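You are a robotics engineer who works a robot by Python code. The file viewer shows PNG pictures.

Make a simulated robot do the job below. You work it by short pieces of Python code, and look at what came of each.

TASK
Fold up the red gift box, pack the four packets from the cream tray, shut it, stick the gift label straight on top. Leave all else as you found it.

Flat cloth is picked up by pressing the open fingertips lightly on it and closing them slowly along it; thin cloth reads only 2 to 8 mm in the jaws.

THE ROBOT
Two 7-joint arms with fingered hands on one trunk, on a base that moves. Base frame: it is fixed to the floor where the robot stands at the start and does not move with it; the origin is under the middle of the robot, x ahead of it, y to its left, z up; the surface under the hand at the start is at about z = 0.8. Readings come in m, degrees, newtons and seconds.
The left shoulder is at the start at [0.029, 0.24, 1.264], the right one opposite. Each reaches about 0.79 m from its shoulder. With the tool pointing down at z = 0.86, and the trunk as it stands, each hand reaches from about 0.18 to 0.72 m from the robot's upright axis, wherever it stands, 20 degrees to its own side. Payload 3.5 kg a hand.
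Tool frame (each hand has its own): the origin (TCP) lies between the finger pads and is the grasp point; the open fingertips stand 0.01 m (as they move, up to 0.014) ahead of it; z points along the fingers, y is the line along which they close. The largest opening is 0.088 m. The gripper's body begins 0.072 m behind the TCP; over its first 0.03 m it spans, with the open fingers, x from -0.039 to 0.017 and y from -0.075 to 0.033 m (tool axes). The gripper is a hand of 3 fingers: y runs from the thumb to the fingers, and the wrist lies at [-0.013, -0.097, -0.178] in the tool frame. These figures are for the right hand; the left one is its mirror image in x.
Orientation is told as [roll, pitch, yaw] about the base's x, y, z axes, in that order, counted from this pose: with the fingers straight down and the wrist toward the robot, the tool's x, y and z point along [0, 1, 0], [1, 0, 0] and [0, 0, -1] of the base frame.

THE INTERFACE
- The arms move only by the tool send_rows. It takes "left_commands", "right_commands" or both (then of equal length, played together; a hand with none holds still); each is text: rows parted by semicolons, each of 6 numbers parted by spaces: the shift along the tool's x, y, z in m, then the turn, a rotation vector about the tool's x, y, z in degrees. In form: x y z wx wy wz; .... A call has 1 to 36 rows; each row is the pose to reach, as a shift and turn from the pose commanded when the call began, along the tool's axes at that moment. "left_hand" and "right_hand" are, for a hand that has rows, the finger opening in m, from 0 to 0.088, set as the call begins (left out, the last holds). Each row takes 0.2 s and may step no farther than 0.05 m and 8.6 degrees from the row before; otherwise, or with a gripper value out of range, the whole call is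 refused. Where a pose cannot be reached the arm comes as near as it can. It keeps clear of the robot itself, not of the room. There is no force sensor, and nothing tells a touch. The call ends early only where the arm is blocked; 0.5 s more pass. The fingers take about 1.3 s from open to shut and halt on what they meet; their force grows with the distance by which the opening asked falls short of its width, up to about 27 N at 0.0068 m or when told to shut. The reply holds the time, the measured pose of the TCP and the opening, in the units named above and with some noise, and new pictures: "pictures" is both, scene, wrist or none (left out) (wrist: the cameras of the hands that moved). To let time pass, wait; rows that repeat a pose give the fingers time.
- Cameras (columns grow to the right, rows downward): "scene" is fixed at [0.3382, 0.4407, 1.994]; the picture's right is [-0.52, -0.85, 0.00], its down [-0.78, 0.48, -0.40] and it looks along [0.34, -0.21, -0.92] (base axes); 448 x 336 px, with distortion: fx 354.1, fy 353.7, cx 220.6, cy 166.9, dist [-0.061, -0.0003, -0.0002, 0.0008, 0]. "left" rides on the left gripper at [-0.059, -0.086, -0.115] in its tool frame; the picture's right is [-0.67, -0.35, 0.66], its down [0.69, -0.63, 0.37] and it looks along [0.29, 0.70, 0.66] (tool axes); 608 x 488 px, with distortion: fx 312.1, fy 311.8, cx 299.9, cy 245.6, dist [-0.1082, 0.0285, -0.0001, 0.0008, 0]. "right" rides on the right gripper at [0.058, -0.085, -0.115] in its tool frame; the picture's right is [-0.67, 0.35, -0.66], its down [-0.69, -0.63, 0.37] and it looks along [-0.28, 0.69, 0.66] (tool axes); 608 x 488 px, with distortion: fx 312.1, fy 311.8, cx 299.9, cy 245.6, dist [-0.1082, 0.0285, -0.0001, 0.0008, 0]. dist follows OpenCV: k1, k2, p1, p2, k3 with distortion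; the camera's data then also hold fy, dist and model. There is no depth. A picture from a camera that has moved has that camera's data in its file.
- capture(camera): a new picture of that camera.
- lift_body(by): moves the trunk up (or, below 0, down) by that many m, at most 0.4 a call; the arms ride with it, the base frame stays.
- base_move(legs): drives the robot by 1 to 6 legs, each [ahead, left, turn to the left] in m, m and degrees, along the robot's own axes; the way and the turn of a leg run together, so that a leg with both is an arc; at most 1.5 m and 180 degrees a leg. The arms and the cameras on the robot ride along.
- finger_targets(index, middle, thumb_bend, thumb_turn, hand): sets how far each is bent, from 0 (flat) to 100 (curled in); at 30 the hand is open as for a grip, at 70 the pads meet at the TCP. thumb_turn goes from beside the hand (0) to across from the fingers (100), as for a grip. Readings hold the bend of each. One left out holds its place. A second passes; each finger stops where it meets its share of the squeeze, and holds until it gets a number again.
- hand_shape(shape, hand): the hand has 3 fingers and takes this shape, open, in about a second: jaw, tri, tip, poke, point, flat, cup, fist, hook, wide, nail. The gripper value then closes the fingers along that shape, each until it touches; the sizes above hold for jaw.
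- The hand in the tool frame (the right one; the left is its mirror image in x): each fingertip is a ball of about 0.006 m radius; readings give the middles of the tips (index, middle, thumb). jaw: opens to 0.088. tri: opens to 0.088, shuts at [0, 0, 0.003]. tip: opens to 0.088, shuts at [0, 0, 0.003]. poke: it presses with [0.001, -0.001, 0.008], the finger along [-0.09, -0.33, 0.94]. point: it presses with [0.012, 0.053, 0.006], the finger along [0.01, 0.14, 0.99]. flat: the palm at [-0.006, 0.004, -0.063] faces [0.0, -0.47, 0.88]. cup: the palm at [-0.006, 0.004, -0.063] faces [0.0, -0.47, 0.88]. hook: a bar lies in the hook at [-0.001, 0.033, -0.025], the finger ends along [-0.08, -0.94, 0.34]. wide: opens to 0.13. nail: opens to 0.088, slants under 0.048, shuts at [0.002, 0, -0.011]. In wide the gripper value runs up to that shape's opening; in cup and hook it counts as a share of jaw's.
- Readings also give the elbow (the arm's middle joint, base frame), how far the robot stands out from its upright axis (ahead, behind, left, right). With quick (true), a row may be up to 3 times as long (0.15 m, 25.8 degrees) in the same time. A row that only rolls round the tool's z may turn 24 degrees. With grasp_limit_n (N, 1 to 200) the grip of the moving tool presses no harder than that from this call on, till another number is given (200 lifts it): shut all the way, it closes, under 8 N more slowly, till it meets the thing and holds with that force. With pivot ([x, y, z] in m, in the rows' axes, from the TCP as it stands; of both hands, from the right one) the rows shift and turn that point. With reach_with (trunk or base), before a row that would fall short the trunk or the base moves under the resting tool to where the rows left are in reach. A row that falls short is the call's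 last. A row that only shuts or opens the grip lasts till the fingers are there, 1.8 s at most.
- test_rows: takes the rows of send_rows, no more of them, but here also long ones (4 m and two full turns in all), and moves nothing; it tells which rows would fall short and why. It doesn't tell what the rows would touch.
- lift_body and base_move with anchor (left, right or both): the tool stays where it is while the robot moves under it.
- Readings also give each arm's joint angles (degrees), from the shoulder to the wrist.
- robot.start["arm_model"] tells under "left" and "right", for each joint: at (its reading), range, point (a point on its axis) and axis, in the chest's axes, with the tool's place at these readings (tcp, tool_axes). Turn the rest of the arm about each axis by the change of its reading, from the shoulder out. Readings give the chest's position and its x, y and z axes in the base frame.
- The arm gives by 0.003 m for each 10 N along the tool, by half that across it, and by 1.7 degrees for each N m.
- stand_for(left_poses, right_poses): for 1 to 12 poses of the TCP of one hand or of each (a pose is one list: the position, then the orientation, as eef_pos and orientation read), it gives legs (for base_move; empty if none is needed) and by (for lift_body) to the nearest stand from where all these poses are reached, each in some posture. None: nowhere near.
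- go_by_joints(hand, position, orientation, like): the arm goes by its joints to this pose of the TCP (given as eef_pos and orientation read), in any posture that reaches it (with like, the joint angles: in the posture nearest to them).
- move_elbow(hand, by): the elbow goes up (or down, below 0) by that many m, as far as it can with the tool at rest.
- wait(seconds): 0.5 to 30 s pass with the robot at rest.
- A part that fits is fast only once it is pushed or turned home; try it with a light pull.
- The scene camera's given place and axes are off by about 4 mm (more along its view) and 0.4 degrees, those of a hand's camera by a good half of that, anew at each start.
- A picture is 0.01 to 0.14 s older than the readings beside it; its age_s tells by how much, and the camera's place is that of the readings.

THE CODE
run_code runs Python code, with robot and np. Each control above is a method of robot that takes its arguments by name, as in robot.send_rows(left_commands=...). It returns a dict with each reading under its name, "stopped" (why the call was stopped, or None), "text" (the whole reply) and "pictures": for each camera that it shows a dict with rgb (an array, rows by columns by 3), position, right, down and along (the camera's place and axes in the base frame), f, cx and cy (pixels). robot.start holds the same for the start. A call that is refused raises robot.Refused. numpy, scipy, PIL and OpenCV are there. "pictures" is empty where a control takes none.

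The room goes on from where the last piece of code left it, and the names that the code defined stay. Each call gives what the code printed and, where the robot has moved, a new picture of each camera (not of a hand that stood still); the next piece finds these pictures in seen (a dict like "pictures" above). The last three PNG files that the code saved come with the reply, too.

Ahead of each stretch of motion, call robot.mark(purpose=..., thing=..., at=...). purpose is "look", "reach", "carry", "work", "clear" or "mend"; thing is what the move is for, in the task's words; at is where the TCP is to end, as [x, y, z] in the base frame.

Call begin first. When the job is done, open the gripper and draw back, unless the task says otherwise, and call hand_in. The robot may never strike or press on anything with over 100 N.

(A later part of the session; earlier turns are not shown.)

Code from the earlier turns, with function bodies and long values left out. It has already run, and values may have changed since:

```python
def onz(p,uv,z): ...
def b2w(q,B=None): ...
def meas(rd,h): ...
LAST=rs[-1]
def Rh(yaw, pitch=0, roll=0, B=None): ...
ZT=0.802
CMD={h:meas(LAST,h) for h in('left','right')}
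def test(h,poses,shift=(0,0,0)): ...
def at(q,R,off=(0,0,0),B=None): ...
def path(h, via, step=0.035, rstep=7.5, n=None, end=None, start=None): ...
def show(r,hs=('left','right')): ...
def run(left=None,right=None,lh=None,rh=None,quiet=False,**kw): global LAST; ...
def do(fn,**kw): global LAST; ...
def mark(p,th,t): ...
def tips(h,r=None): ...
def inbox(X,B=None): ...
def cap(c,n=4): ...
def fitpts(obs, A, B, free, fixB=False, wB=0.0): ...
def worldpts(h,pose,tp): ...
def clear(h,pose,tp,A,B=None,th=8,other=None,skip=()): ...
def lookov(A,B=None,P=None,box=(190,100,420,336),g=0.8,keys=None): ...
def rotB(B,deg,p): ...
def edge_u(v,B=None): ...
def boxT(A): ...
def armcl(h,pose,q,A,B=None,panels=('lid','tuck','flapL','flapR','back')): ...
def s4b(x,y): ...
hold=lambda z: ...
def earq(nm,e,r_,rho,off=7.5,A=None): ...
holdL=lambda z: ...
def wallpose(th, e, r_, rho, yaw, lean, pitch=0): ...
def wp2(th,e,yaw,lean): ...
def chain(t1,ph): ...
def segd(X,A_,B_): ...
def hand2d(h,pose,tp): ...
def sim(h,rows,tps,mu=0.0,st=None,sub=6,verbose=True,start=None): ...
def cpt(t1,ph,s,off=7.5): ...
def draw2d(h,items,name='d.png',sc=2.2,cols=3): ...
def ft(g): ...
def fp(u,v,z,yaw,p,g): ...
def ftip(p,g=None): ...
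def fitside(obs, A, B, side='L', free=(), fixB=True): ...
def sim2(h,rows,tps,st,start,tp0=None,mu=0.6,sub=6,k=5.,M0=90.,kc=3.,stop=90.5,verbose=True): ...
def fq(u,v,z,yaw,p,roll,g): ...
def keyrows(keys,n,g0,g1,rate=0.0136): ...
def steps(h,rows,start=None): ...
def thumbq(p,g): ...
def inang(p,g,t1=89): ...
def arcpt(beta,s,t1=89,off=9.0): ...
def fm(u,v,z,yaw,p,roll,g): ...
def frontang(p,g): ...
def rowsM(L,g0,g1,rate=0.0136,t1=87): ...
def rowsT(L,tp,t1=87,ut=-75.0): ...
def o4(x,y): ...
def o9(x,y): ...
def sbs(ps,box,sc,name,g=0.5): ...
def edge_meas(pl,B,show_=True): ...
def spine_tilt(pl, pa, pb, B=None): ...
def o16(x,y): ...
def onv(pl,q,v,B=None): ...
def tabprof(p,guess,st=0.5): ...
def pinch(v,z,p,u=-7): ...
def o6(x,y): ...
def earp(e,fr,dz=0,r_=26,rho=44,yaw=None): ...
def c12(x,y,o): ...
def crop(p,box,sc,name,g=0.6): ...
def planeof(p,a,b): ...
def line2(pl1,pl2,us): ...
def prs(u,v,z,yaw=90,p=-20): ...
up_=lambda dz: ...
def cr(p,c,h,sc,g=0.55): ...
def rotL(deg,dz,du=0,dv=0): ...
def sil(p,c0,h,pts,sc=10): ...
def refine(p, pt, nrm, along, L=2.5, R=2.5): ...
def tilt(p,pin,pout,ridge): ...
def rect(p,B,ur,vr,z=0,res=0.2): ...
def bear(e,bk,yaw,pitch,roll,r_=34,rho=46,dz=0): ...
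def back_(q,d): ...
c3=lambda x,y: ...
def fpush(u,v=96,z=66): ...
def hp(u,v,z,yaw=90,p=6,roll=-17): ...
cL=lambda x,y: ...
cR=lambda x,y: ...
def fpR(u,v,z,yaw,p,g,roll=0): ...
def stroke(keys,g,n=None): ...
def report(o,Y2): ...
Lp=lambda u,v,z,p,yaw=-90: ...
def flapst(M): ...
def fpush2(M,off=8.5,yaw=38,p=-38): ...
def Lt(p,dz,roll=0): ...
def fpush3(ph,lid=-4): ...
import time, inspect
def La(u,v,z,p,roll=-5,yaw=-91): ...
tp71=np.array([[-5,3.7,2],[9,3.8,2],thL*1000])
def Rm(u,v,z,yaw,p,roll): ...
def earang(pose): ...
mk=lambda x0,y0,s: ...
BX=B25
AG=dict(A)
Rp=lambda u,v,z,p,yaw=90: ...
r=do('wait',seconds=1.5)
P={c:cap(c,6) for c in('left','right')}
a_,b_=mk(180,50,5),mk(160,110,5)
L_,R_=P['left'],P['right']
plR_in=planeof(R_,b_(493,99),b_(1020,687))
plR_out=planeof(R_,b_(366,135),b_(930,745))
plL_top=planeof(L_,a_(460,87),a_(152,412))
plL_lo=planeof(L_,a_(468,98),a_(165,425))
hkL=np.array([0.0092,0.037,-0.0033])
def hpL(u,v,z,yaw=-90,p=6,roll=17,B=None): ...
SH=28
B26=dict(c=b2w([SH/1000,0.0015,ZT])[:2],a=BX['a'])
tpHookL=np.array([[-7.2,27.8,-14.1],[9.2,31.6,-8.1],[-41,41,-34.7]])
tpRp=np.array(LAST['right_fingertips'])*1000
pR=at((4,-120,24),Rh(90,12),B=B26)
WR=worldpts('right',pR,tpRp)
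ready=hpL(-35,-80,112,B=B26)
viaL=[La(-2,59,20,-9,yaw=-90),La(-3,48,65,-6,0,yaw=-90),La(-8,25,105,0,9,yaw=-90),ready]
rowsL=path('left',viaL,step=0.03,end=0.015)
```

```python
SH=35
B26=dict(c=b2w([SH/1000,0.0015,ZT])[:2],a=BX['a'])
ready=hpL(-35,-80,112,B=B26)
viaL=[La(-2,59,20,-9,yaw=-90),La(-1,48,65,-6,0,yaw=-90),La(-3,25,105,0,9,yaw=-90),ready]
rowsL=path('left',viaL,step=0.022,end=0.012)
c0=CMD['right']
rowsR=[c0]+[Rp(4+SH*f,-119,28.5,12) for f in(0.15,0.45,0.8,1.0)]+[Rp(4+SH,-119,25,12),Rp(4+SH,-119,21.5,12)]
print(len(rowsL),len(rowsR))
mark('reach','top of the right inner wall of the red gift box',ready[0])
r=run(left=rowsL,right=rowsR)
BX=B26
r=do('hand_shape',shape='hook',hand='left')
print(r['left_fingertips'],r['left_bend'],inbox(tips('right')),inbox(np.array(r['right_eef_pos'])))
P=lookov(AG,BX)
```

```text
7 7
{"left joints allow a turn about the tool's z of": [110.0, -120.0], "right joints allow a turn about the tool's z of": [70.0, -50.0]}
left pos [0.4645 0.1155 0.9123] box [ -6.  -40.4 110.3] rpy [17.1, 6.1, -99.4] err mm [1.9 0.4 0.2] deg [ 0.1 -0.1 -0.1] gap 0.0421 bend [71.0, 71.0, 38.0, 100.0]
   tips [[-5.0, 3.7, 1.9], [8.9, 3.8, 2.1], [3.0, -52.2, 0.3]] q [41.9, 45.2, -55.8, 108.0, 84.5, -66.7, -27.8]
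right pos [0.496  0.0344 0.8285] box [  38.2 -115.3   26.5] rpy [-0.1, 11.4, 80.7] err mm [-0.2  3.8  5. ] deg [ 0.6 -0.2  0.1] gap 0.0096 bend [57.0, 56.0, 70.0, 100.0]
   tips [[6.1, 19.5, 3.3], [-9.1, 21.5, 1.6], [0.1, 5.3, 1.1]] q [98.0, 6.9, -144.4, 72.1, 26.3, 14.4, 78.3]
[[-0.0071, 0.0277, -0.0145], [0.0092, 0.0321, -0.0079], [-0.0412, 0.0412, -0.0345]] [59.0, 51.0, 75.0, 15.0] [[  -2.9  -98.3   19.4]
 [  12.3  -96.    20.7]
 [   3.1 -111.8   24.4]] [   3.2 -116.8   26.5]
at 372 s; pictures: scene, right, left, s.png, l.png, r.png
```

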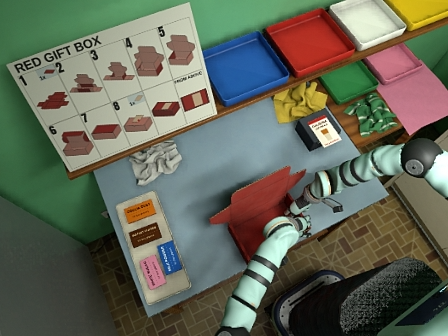

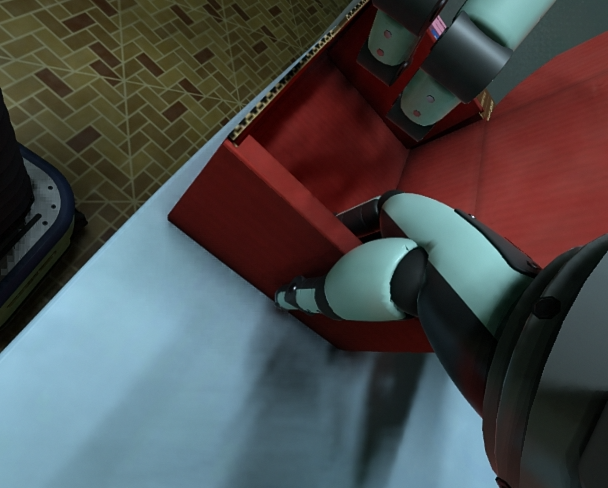

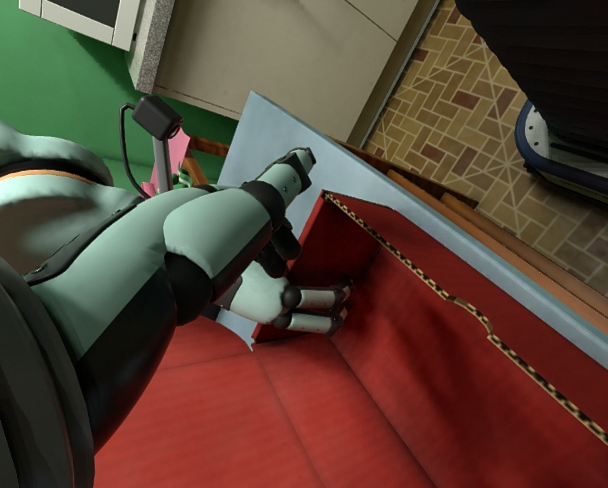

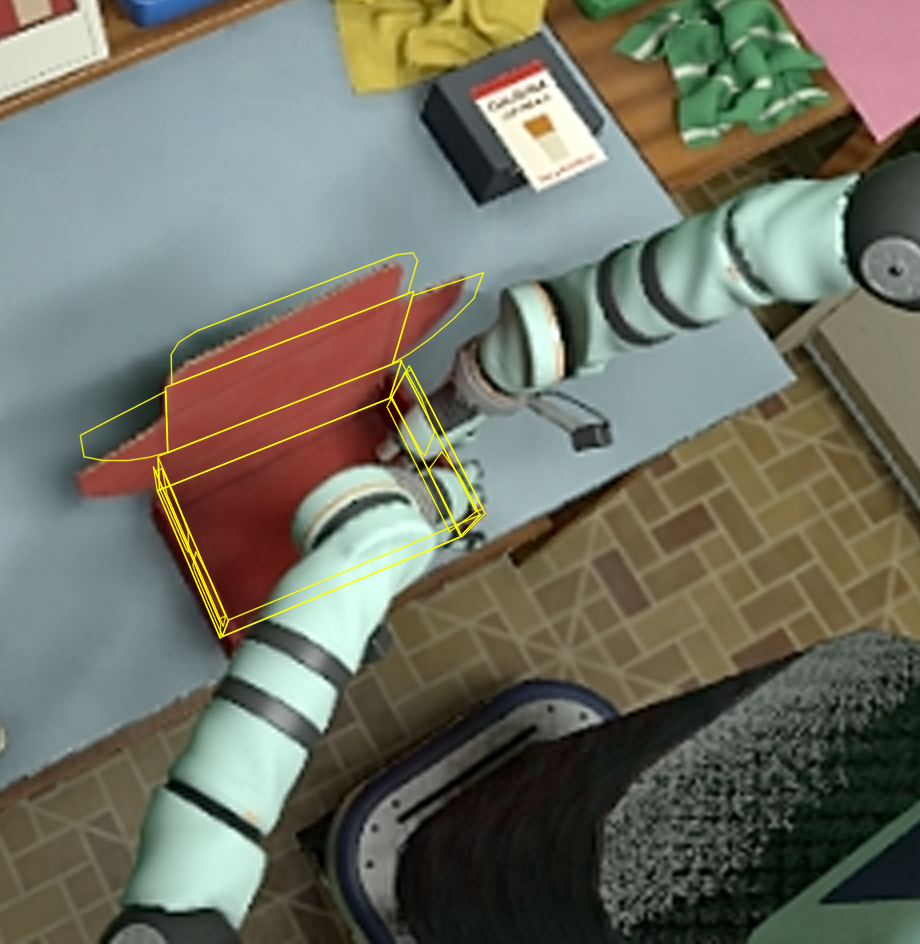

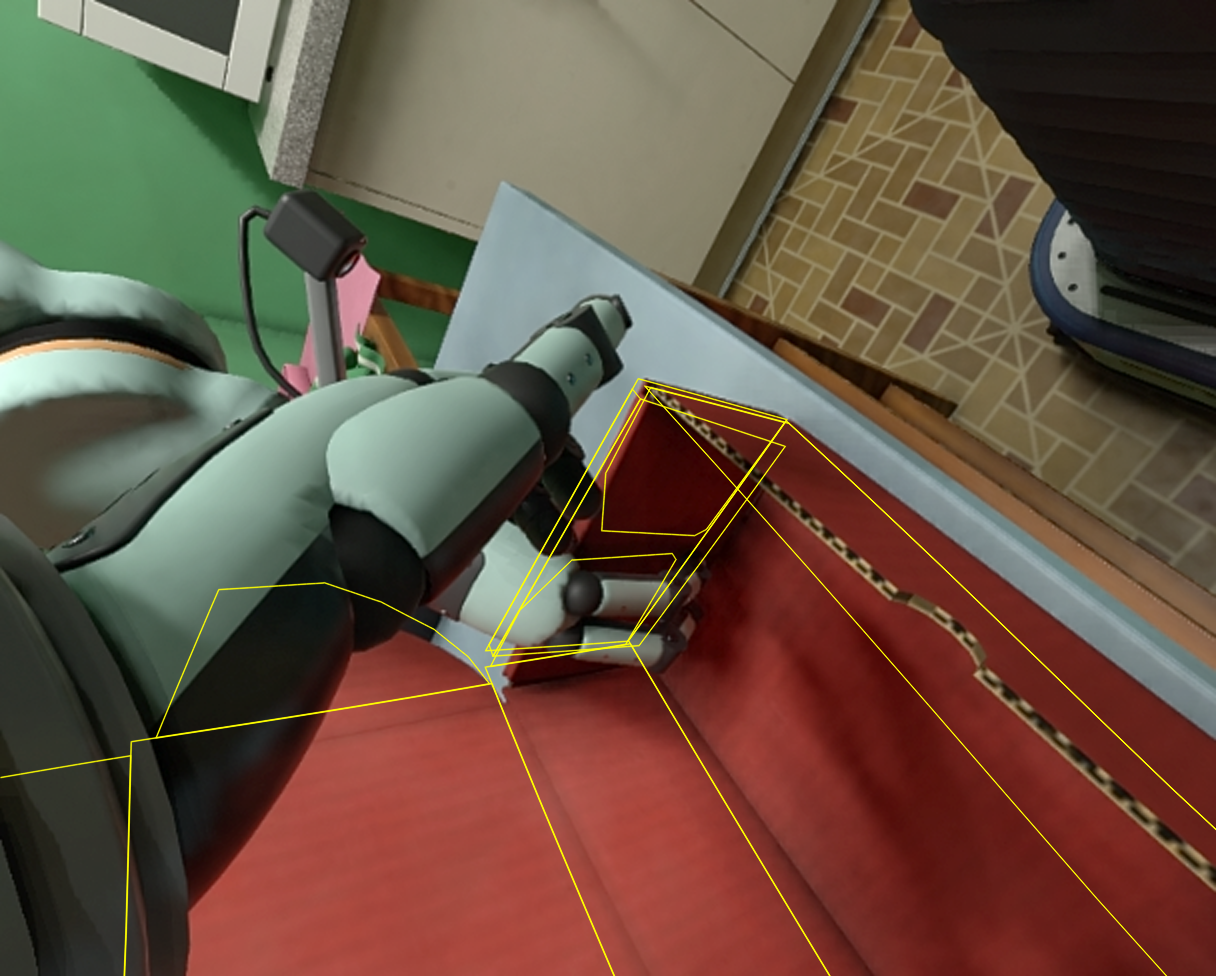

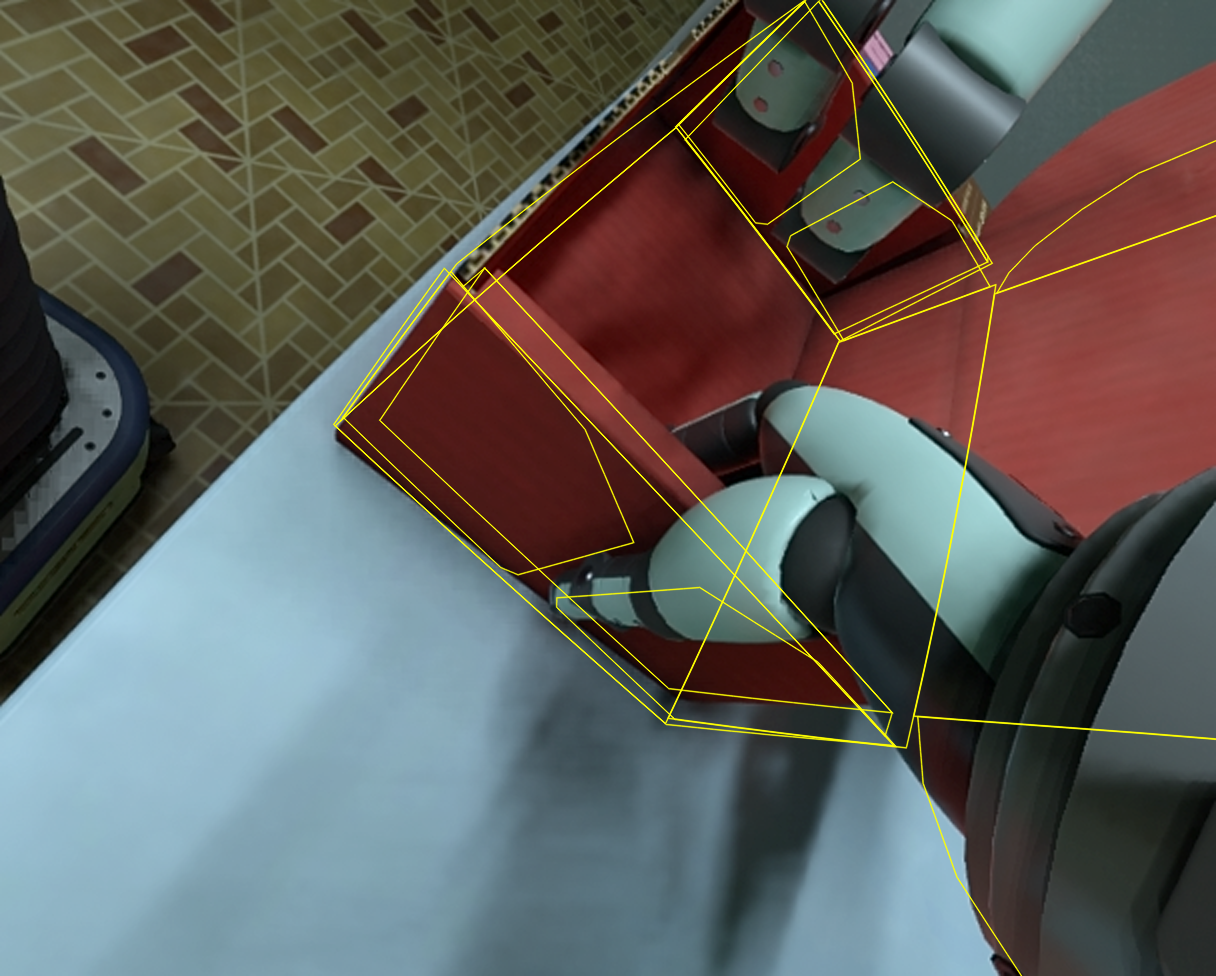

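```python
P={c:cap(c,6) for c in('scene','left','right')}
crop(P['left'],(230,170,510,370),4,'a.png',0.7)
crop(P['right'],(150,100,450,370),4,'b.png',0.7)
crop(P['scene'],(200,155,330,275),8,'c.png',0.9)
```

```text
at 372 s; pictures: a.png, b.png, c.png
```

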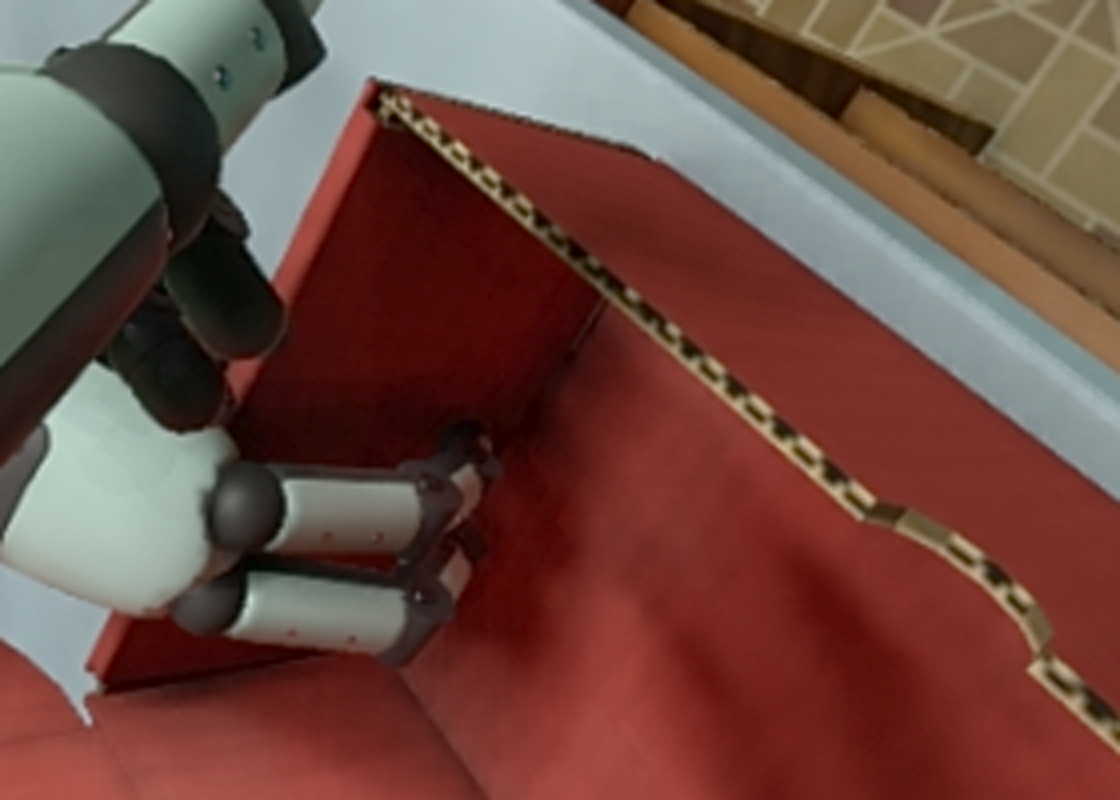

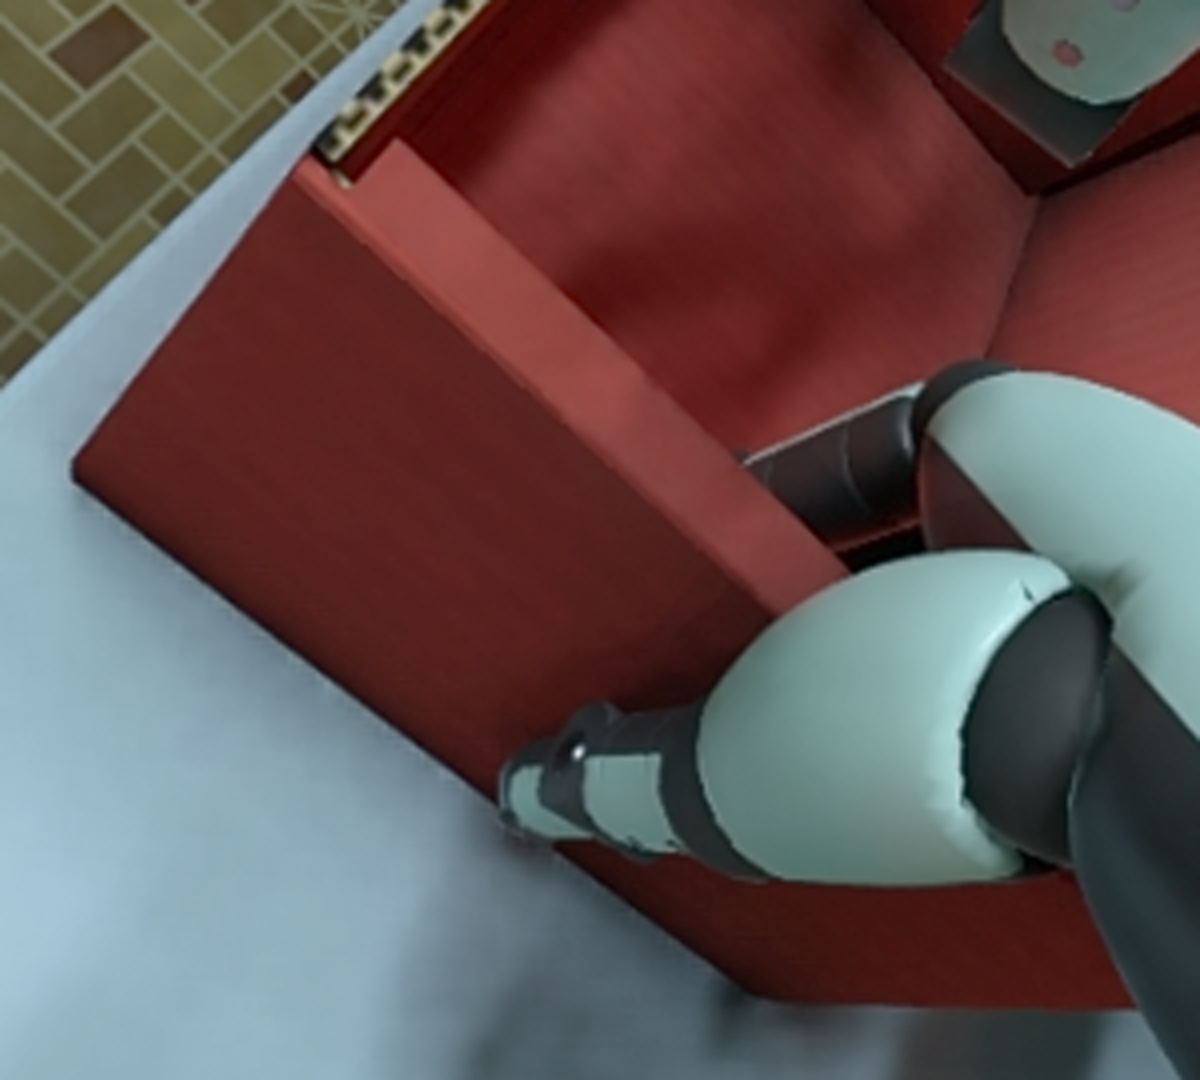

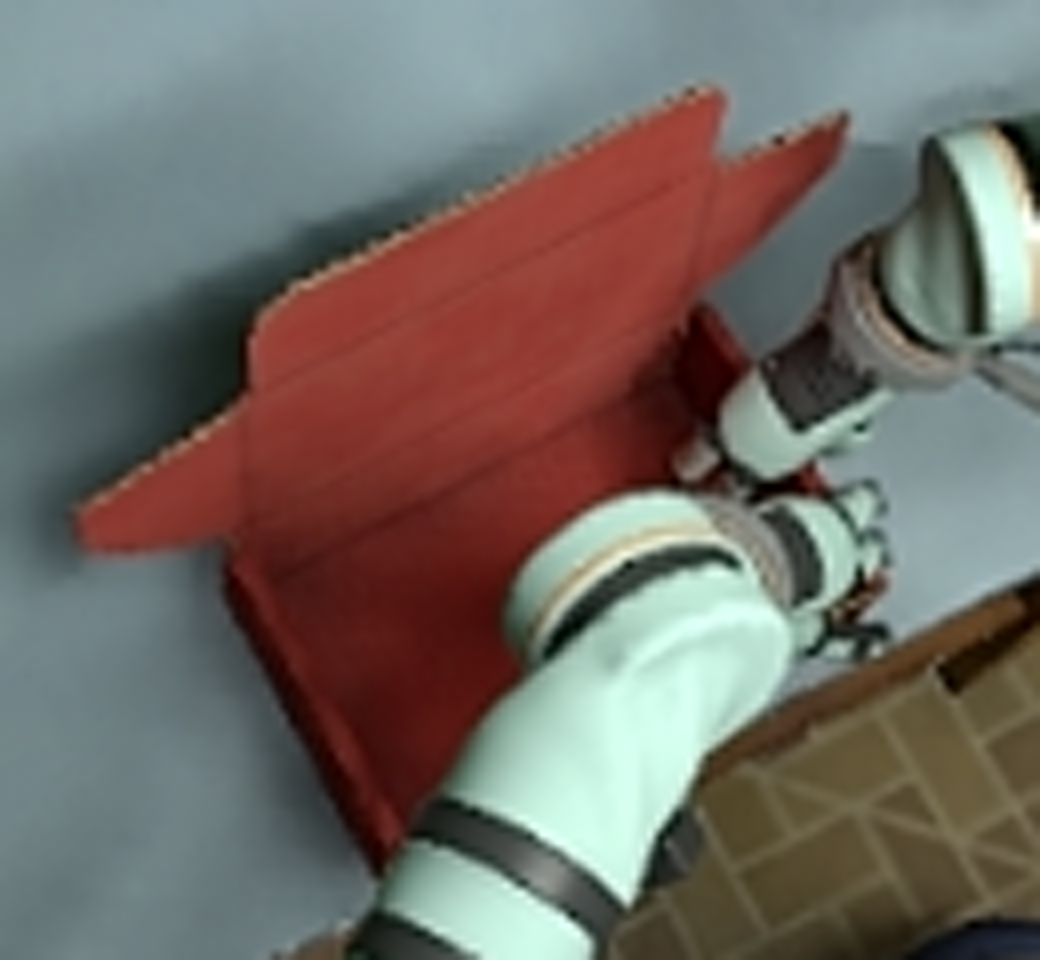

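```python
a_,b_,c_=mk(230,170,4),mk(150,100,4),mk(200,155,8)
L_,R_,S_=P['left'],P['right'],P['scene']
obs=[(L_,a_(385,97),'front',(-146,-110.5)),(L_,a_(872,510),'front',(-146,-12)),(L_,a_(1038,660),'front',(-146,12)),(L_,a_(372,78),'outR',(-68,-192)),(L_,a_(86,668),'outR',(68,-192)),
(L_,a_(662,160),'base',(-68.5,-112.5),-1.25),(L_,a_(1120,507),'base',((-68.7,-100),(-68.7,100)),-1.25),(L_,a_(490,798),'base',((66.3,-100),(66.3,100)),1.25),(L_,a_(402,672),'base',((66.3,-100),(66.3,100)),1.25),(L_,a_(90,727),'lid',(146,-102)),
(R_,b_(72,470),'base',(-68,-113.7),-0.5),(R_,b_(755,995),'base',(68,-113.7),-0.5),(R_,b_(300,165),'outR',(-68,-192)),(R_,b_(325,150),'front',(-146,-110.5)),(R_,b_(1038,197),'base',(66.3,105),1.25),
(S_,c_(848,112),'flapR',(245,-171)),(S_,c_(75,515),'flapL',(245,171)),(S_,c_(720,165),'lid',(274,-102)),(S_,c_(247,398),'lid',(274,102))]
A,B27=fitpts(obs,dict(AG),BX,['front','back','outR','lid','flapR','flapL'])
_=lookov(A,B27,P)
print(inbox(tips('right'),B27),inbox(np.array(LAST['right_eef_pos']),B27),[edge_u(v,B27) for v in(-112,0,112)])
```

```text
c [0.5016 0.1579] yaw -3.94 {'front': 90.0, 'back': 86.2, 'outR': 89.6, 'lid': -2.2, 'flapR': -5.4, 'flapL': -1.0} res [2.5 2.4 0.8 1.9 2.5 0.9 1.2 2.5 3.  0.4 2.6 1.8 3.  2.5 1.8 0.3 0.5 0.8 3. ]
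[[  -1.5 -104.6   19.4]
 [  13.9 -103.7   20.7]
 [   3.2 -118.6   24.4]] [   2.9 -123.6   26.5] [np.float64(-79.5132757385815), np.float64(-76.84938913586471), np.float64(-74.18550253314802)]
at 372 s; pictures: s.png, l.png, r.png
```

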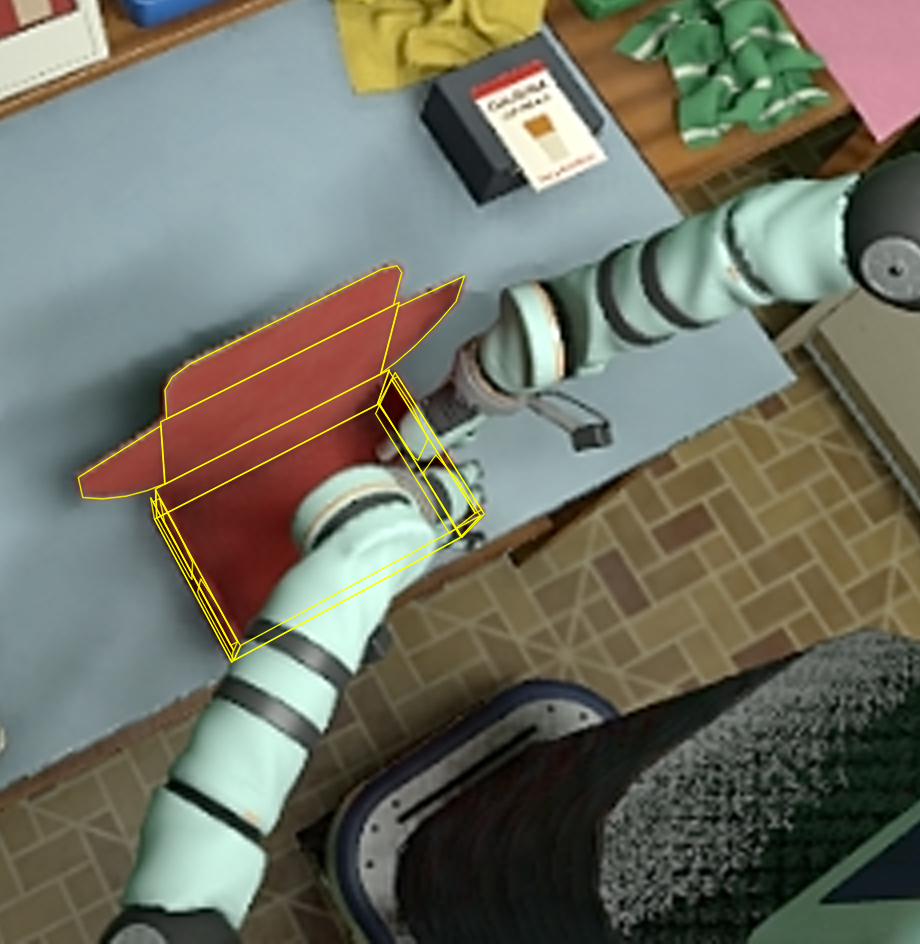

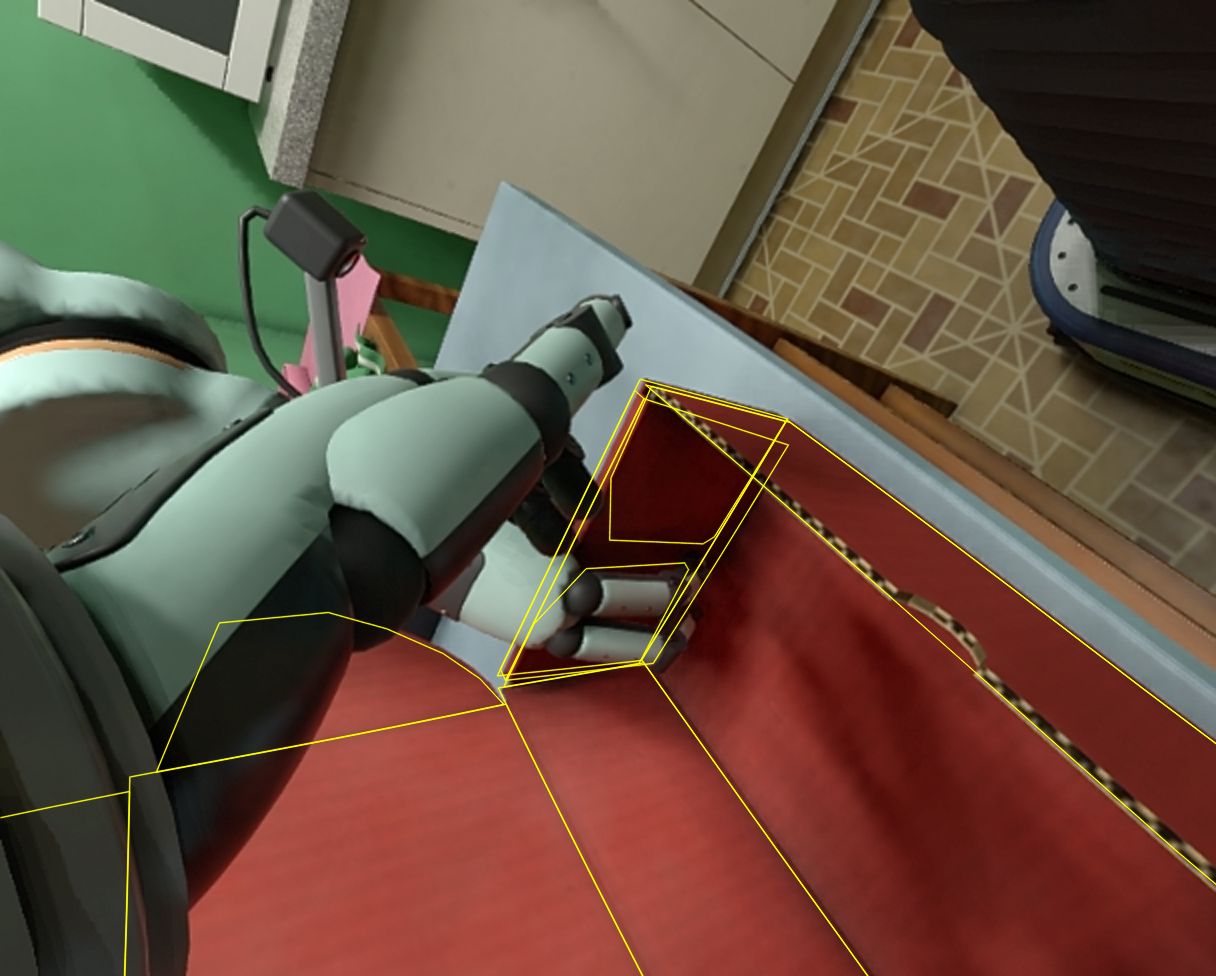

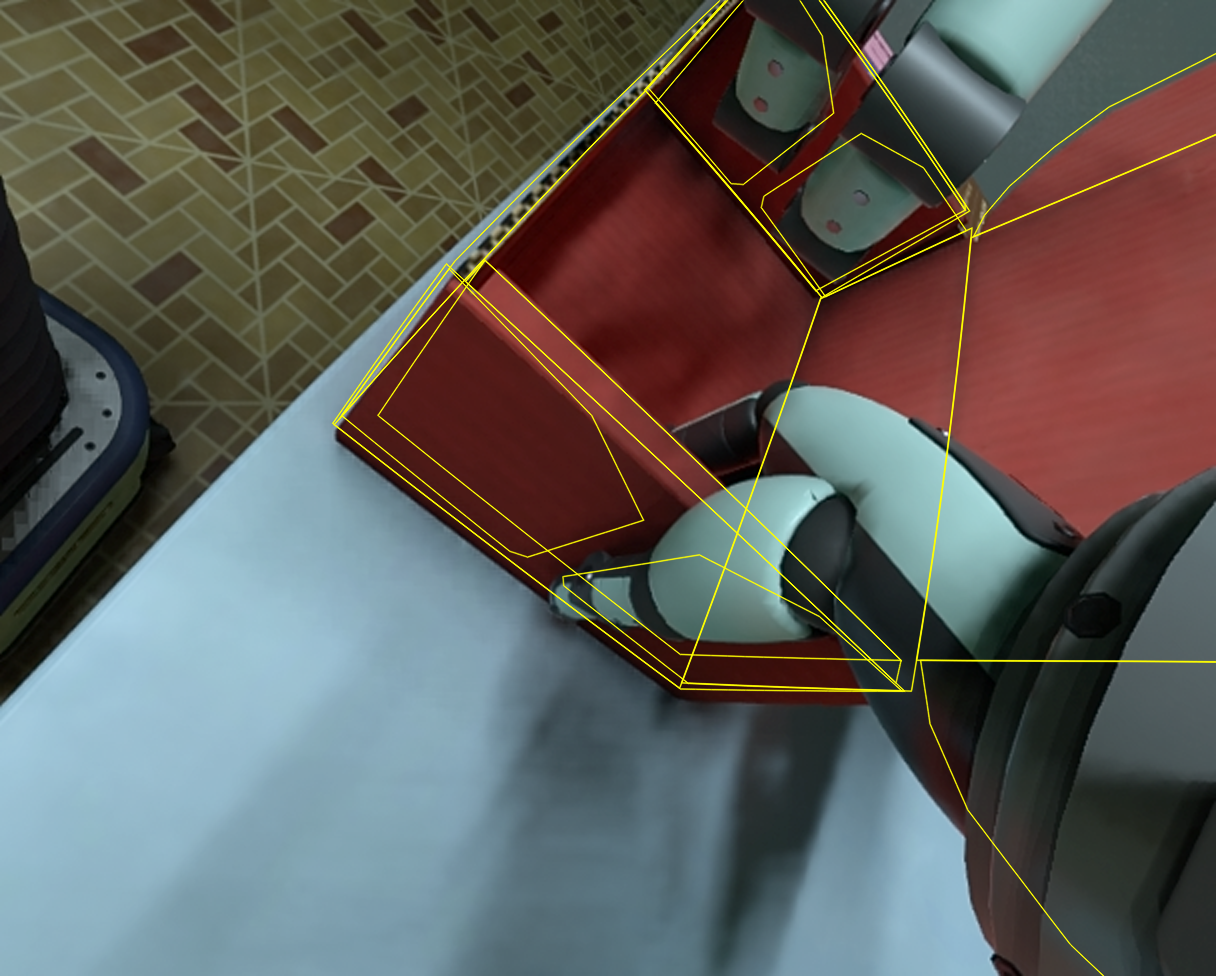

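```python
BX=B27;AG=dict(A)
WR=worldpts('right',meas(LAST,'right'),np.array(LAST['right_fingertips'])*1000)
rows=path('left',[hpL(-35,-100,100),hpL(-35,-106,88.5)],step=0.014,end=0.008)
for p in rows: print(clear('left',p,tpHookL,AG,BX,th=7,other=WR))
mark('reach','top of the right inner wall of the red gift box',rows[-1][0])
r=run(left=rows)
P={c:cap(c,6) for c in('left','right')};PB=P
crop(P['left'],(200,130,440,340),4,'a.png',0.7)
crop(P['right'],(170,20,450,280),4,'b.png',0.7)
```

```text
[]
[]
[]
{"left joints allow a turn about the tool's z of": [90.0, -110.0]}
left pos [0.4554 0.0919 0.8887] box [-41.6 -69.   86.7] rpy [17.0, 6.1, -94.0] err mm [ 1.2 -0.5  0.1] deg [ 0.1 -0.  -0.1] gap 0.0399 bend [59.0, 52.0, 74.0, 14.0]
   tips [[-7.1, 27.7, -14.5], [9.7, 30.3, -8.6], [-41.2, 41.2, -34.5]] q [39.7, 40.1, -57.8, 107.2, 73.7, -65.9, -18.3]
at 374 s; pictures: scene, left, a.png, b.png
```

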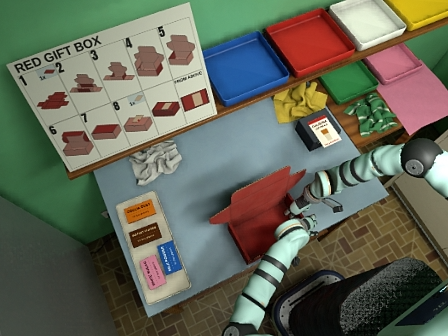

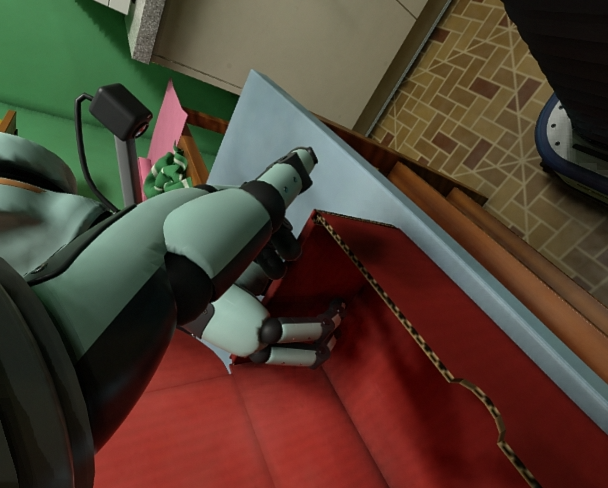

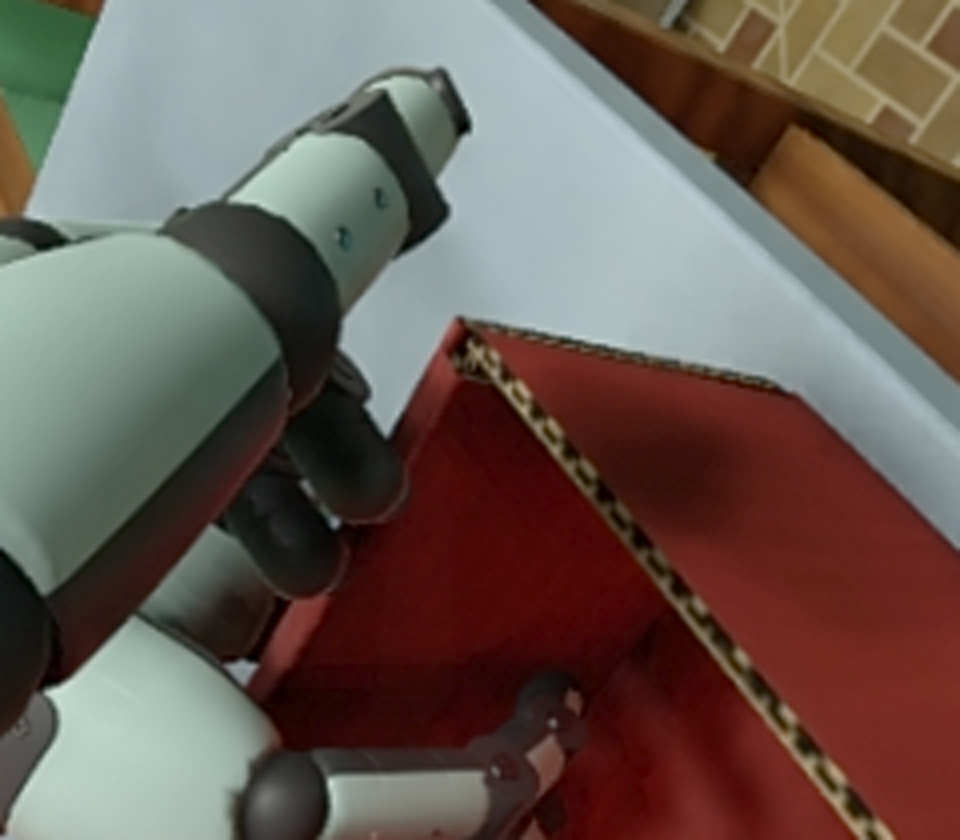

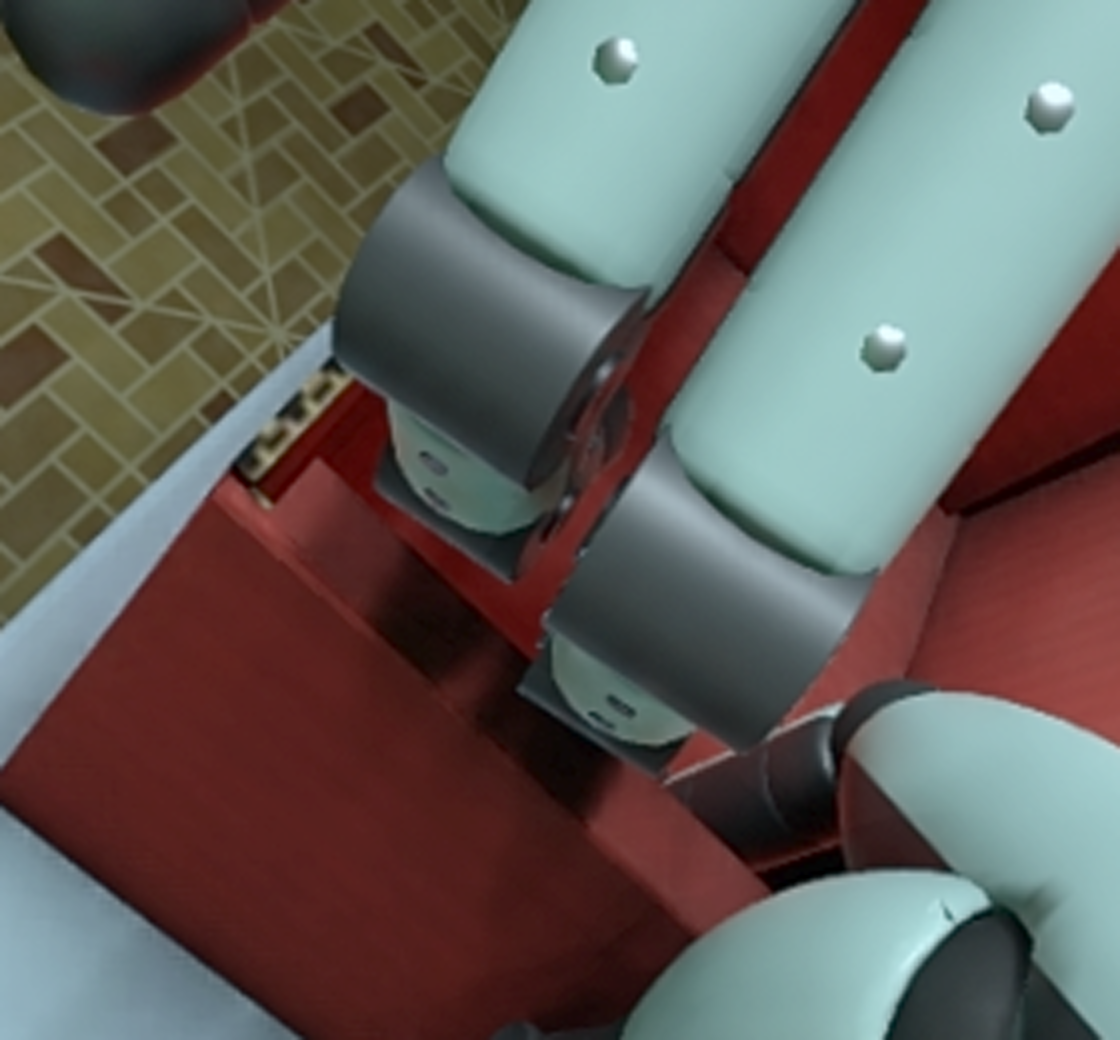

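```python
rows=[hpL(-35,-106,z) for z in(83,78,73,69)]
mark('work','top of the right inner wall of the red gift box (press the tabs home)',rows[-1][0])
r=run(left=rows)
show(r,['right'])
P={c:cap(c,6) for c in('left','right')}
crop(P['left'],(200,130,440,340),4,'a.png',0.7)
crop(P['right'],(170,20,450,280),4,'b.png',0.7)
```

```text
{"left joints allow a turn about the tool's z of": [90.0, -100.0]}
left pos [0.4561 0.0904 0.8759] box [-40.8 -70.4  73.9] rpy [17.3, 4.7, -93.9] err mm [ 1.9 -2.   6.8] deg [-1.3 -0.2  0. ] gap 0.0381 bend [61.0, 55.0, 74.0, 14.0]
   tips [[-6.4, 26.9, -14.4], [8.9, 29.1, -11.0], [-41.2, 41.2, -34.5]] q [38.1, 39.4, -57.8, 105.3, 72.6, -62.7, -21.3]
right pos [0.4958 0.0343 0.8281] box [   2.7 -123.7   26.1] rpy [-0.2, 11.4, 80.6] err mm [-0.4  3.7  4.6] deg [ 0.6 -0.3 -0. ] gap 0.0096 bend [57.0, 56.0, 70.0, 100.0]
   tips [[6.2, 21.2, 2.9], [-9.1, 23.9, 1.8], [0.1, 5.3, 1.1]] q [97.8, 6.8, -144.5, 71.9, 26.3, 14.4, 78.3]
at 375 s; pictures: scene, left, a.png, b.png
```

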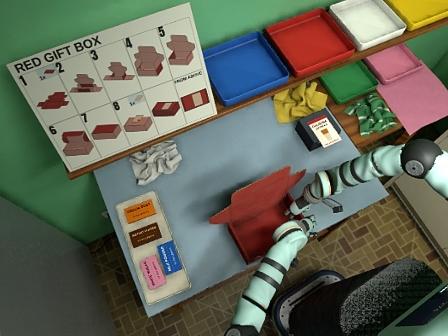

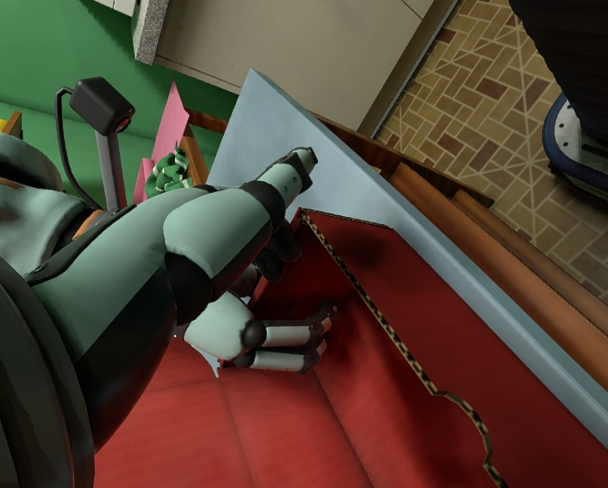

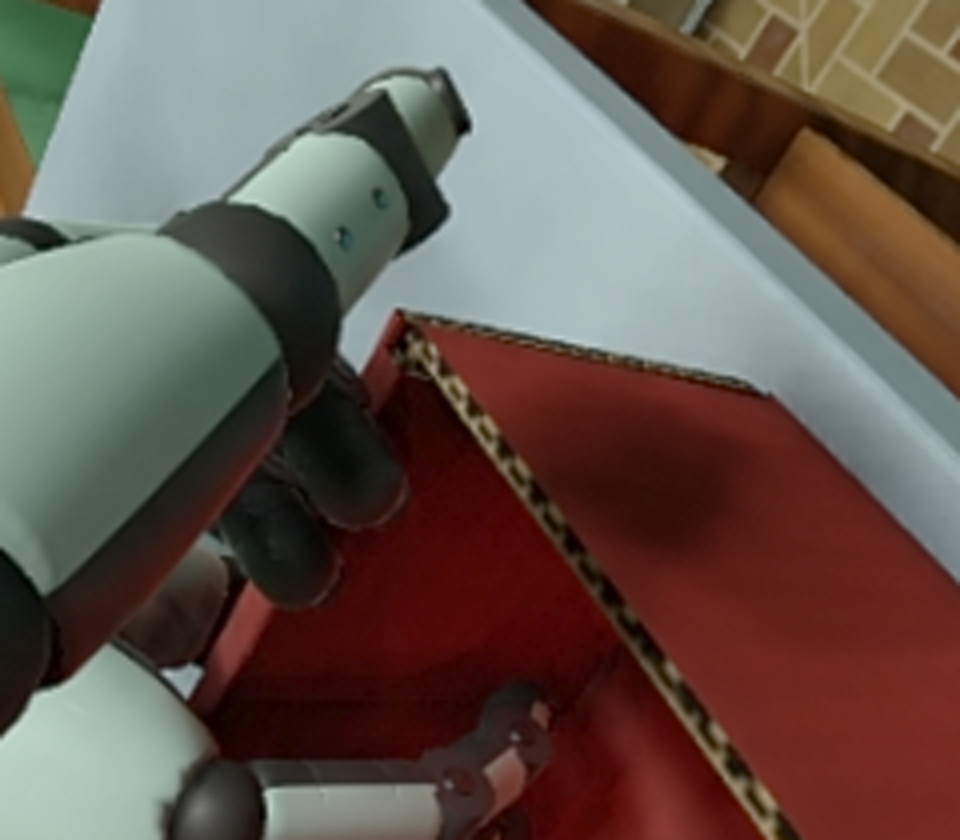

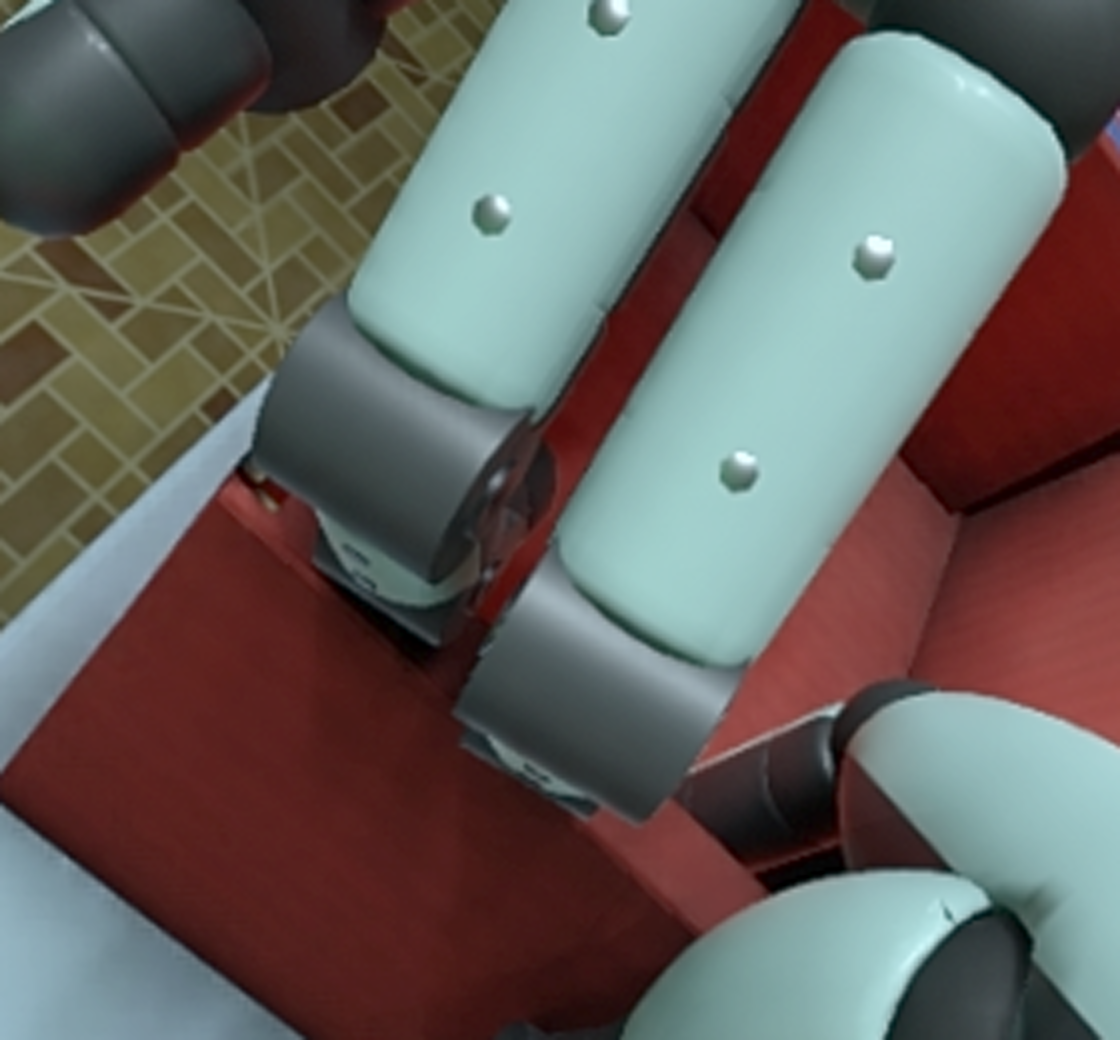

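```python
rows=[hpL(-35,v,z,p=p) for v,z,p in((-105.5,65.5,4.7),(-105,62,3.5),(-104.5,59,2.2),(-104.2,56.5,1))]
r=run(left=rows)
show(r,['right'])
P={c:cap(c,6) for c in('left','right')}
crop(P['left'],(200,130,440,340),4,'a.png',0.7)
crop(P['right'],(170,20,450,280),4,'b.png',0.7)
```

```text
{"left joints allow a turn about the tool's z of": [100.0, -90.0]}
left pos [0.4568 0.092  0.8697] box [-40.2 -68.8  67.7] rpy [17.8, -1.8, -93.6] err mm [ 2.5 -1.9 16.4] deg [-2.8 -0.6  0.3] gap 0.0393 bend [58.0, 53.0, 74.0, 14.0]
   tips [[-7.4, 28.9, -13.4], [8.6, 30.5, -10.1], [-41.2, 41.2, -34.5]] q [34.6, 40.7, -55.9, 103.8, 75.4, -54.0, -30.5]
right pos [0.4959 0.0345 0.8281] box [   2.8 -123.5   26.1] rpy [-0.3, 11.5, 80.5] err mm [-0.3  3.9  4.6] deg [ 0.4 -0.4 -0.1] gap 0.0096 bend [57.0, 55.0, 70.0, 100.0]
   tips [[6.2, 21.2, 2.9], [-8.7, 22.6, 2.7], [0.1, 5.3, 1.1]] q [97.6, 6.7, -144.6, 71.6, 26.3, 14.3, 78.3]
at 376 s; pictures: scene, left, a.png, b.png
```

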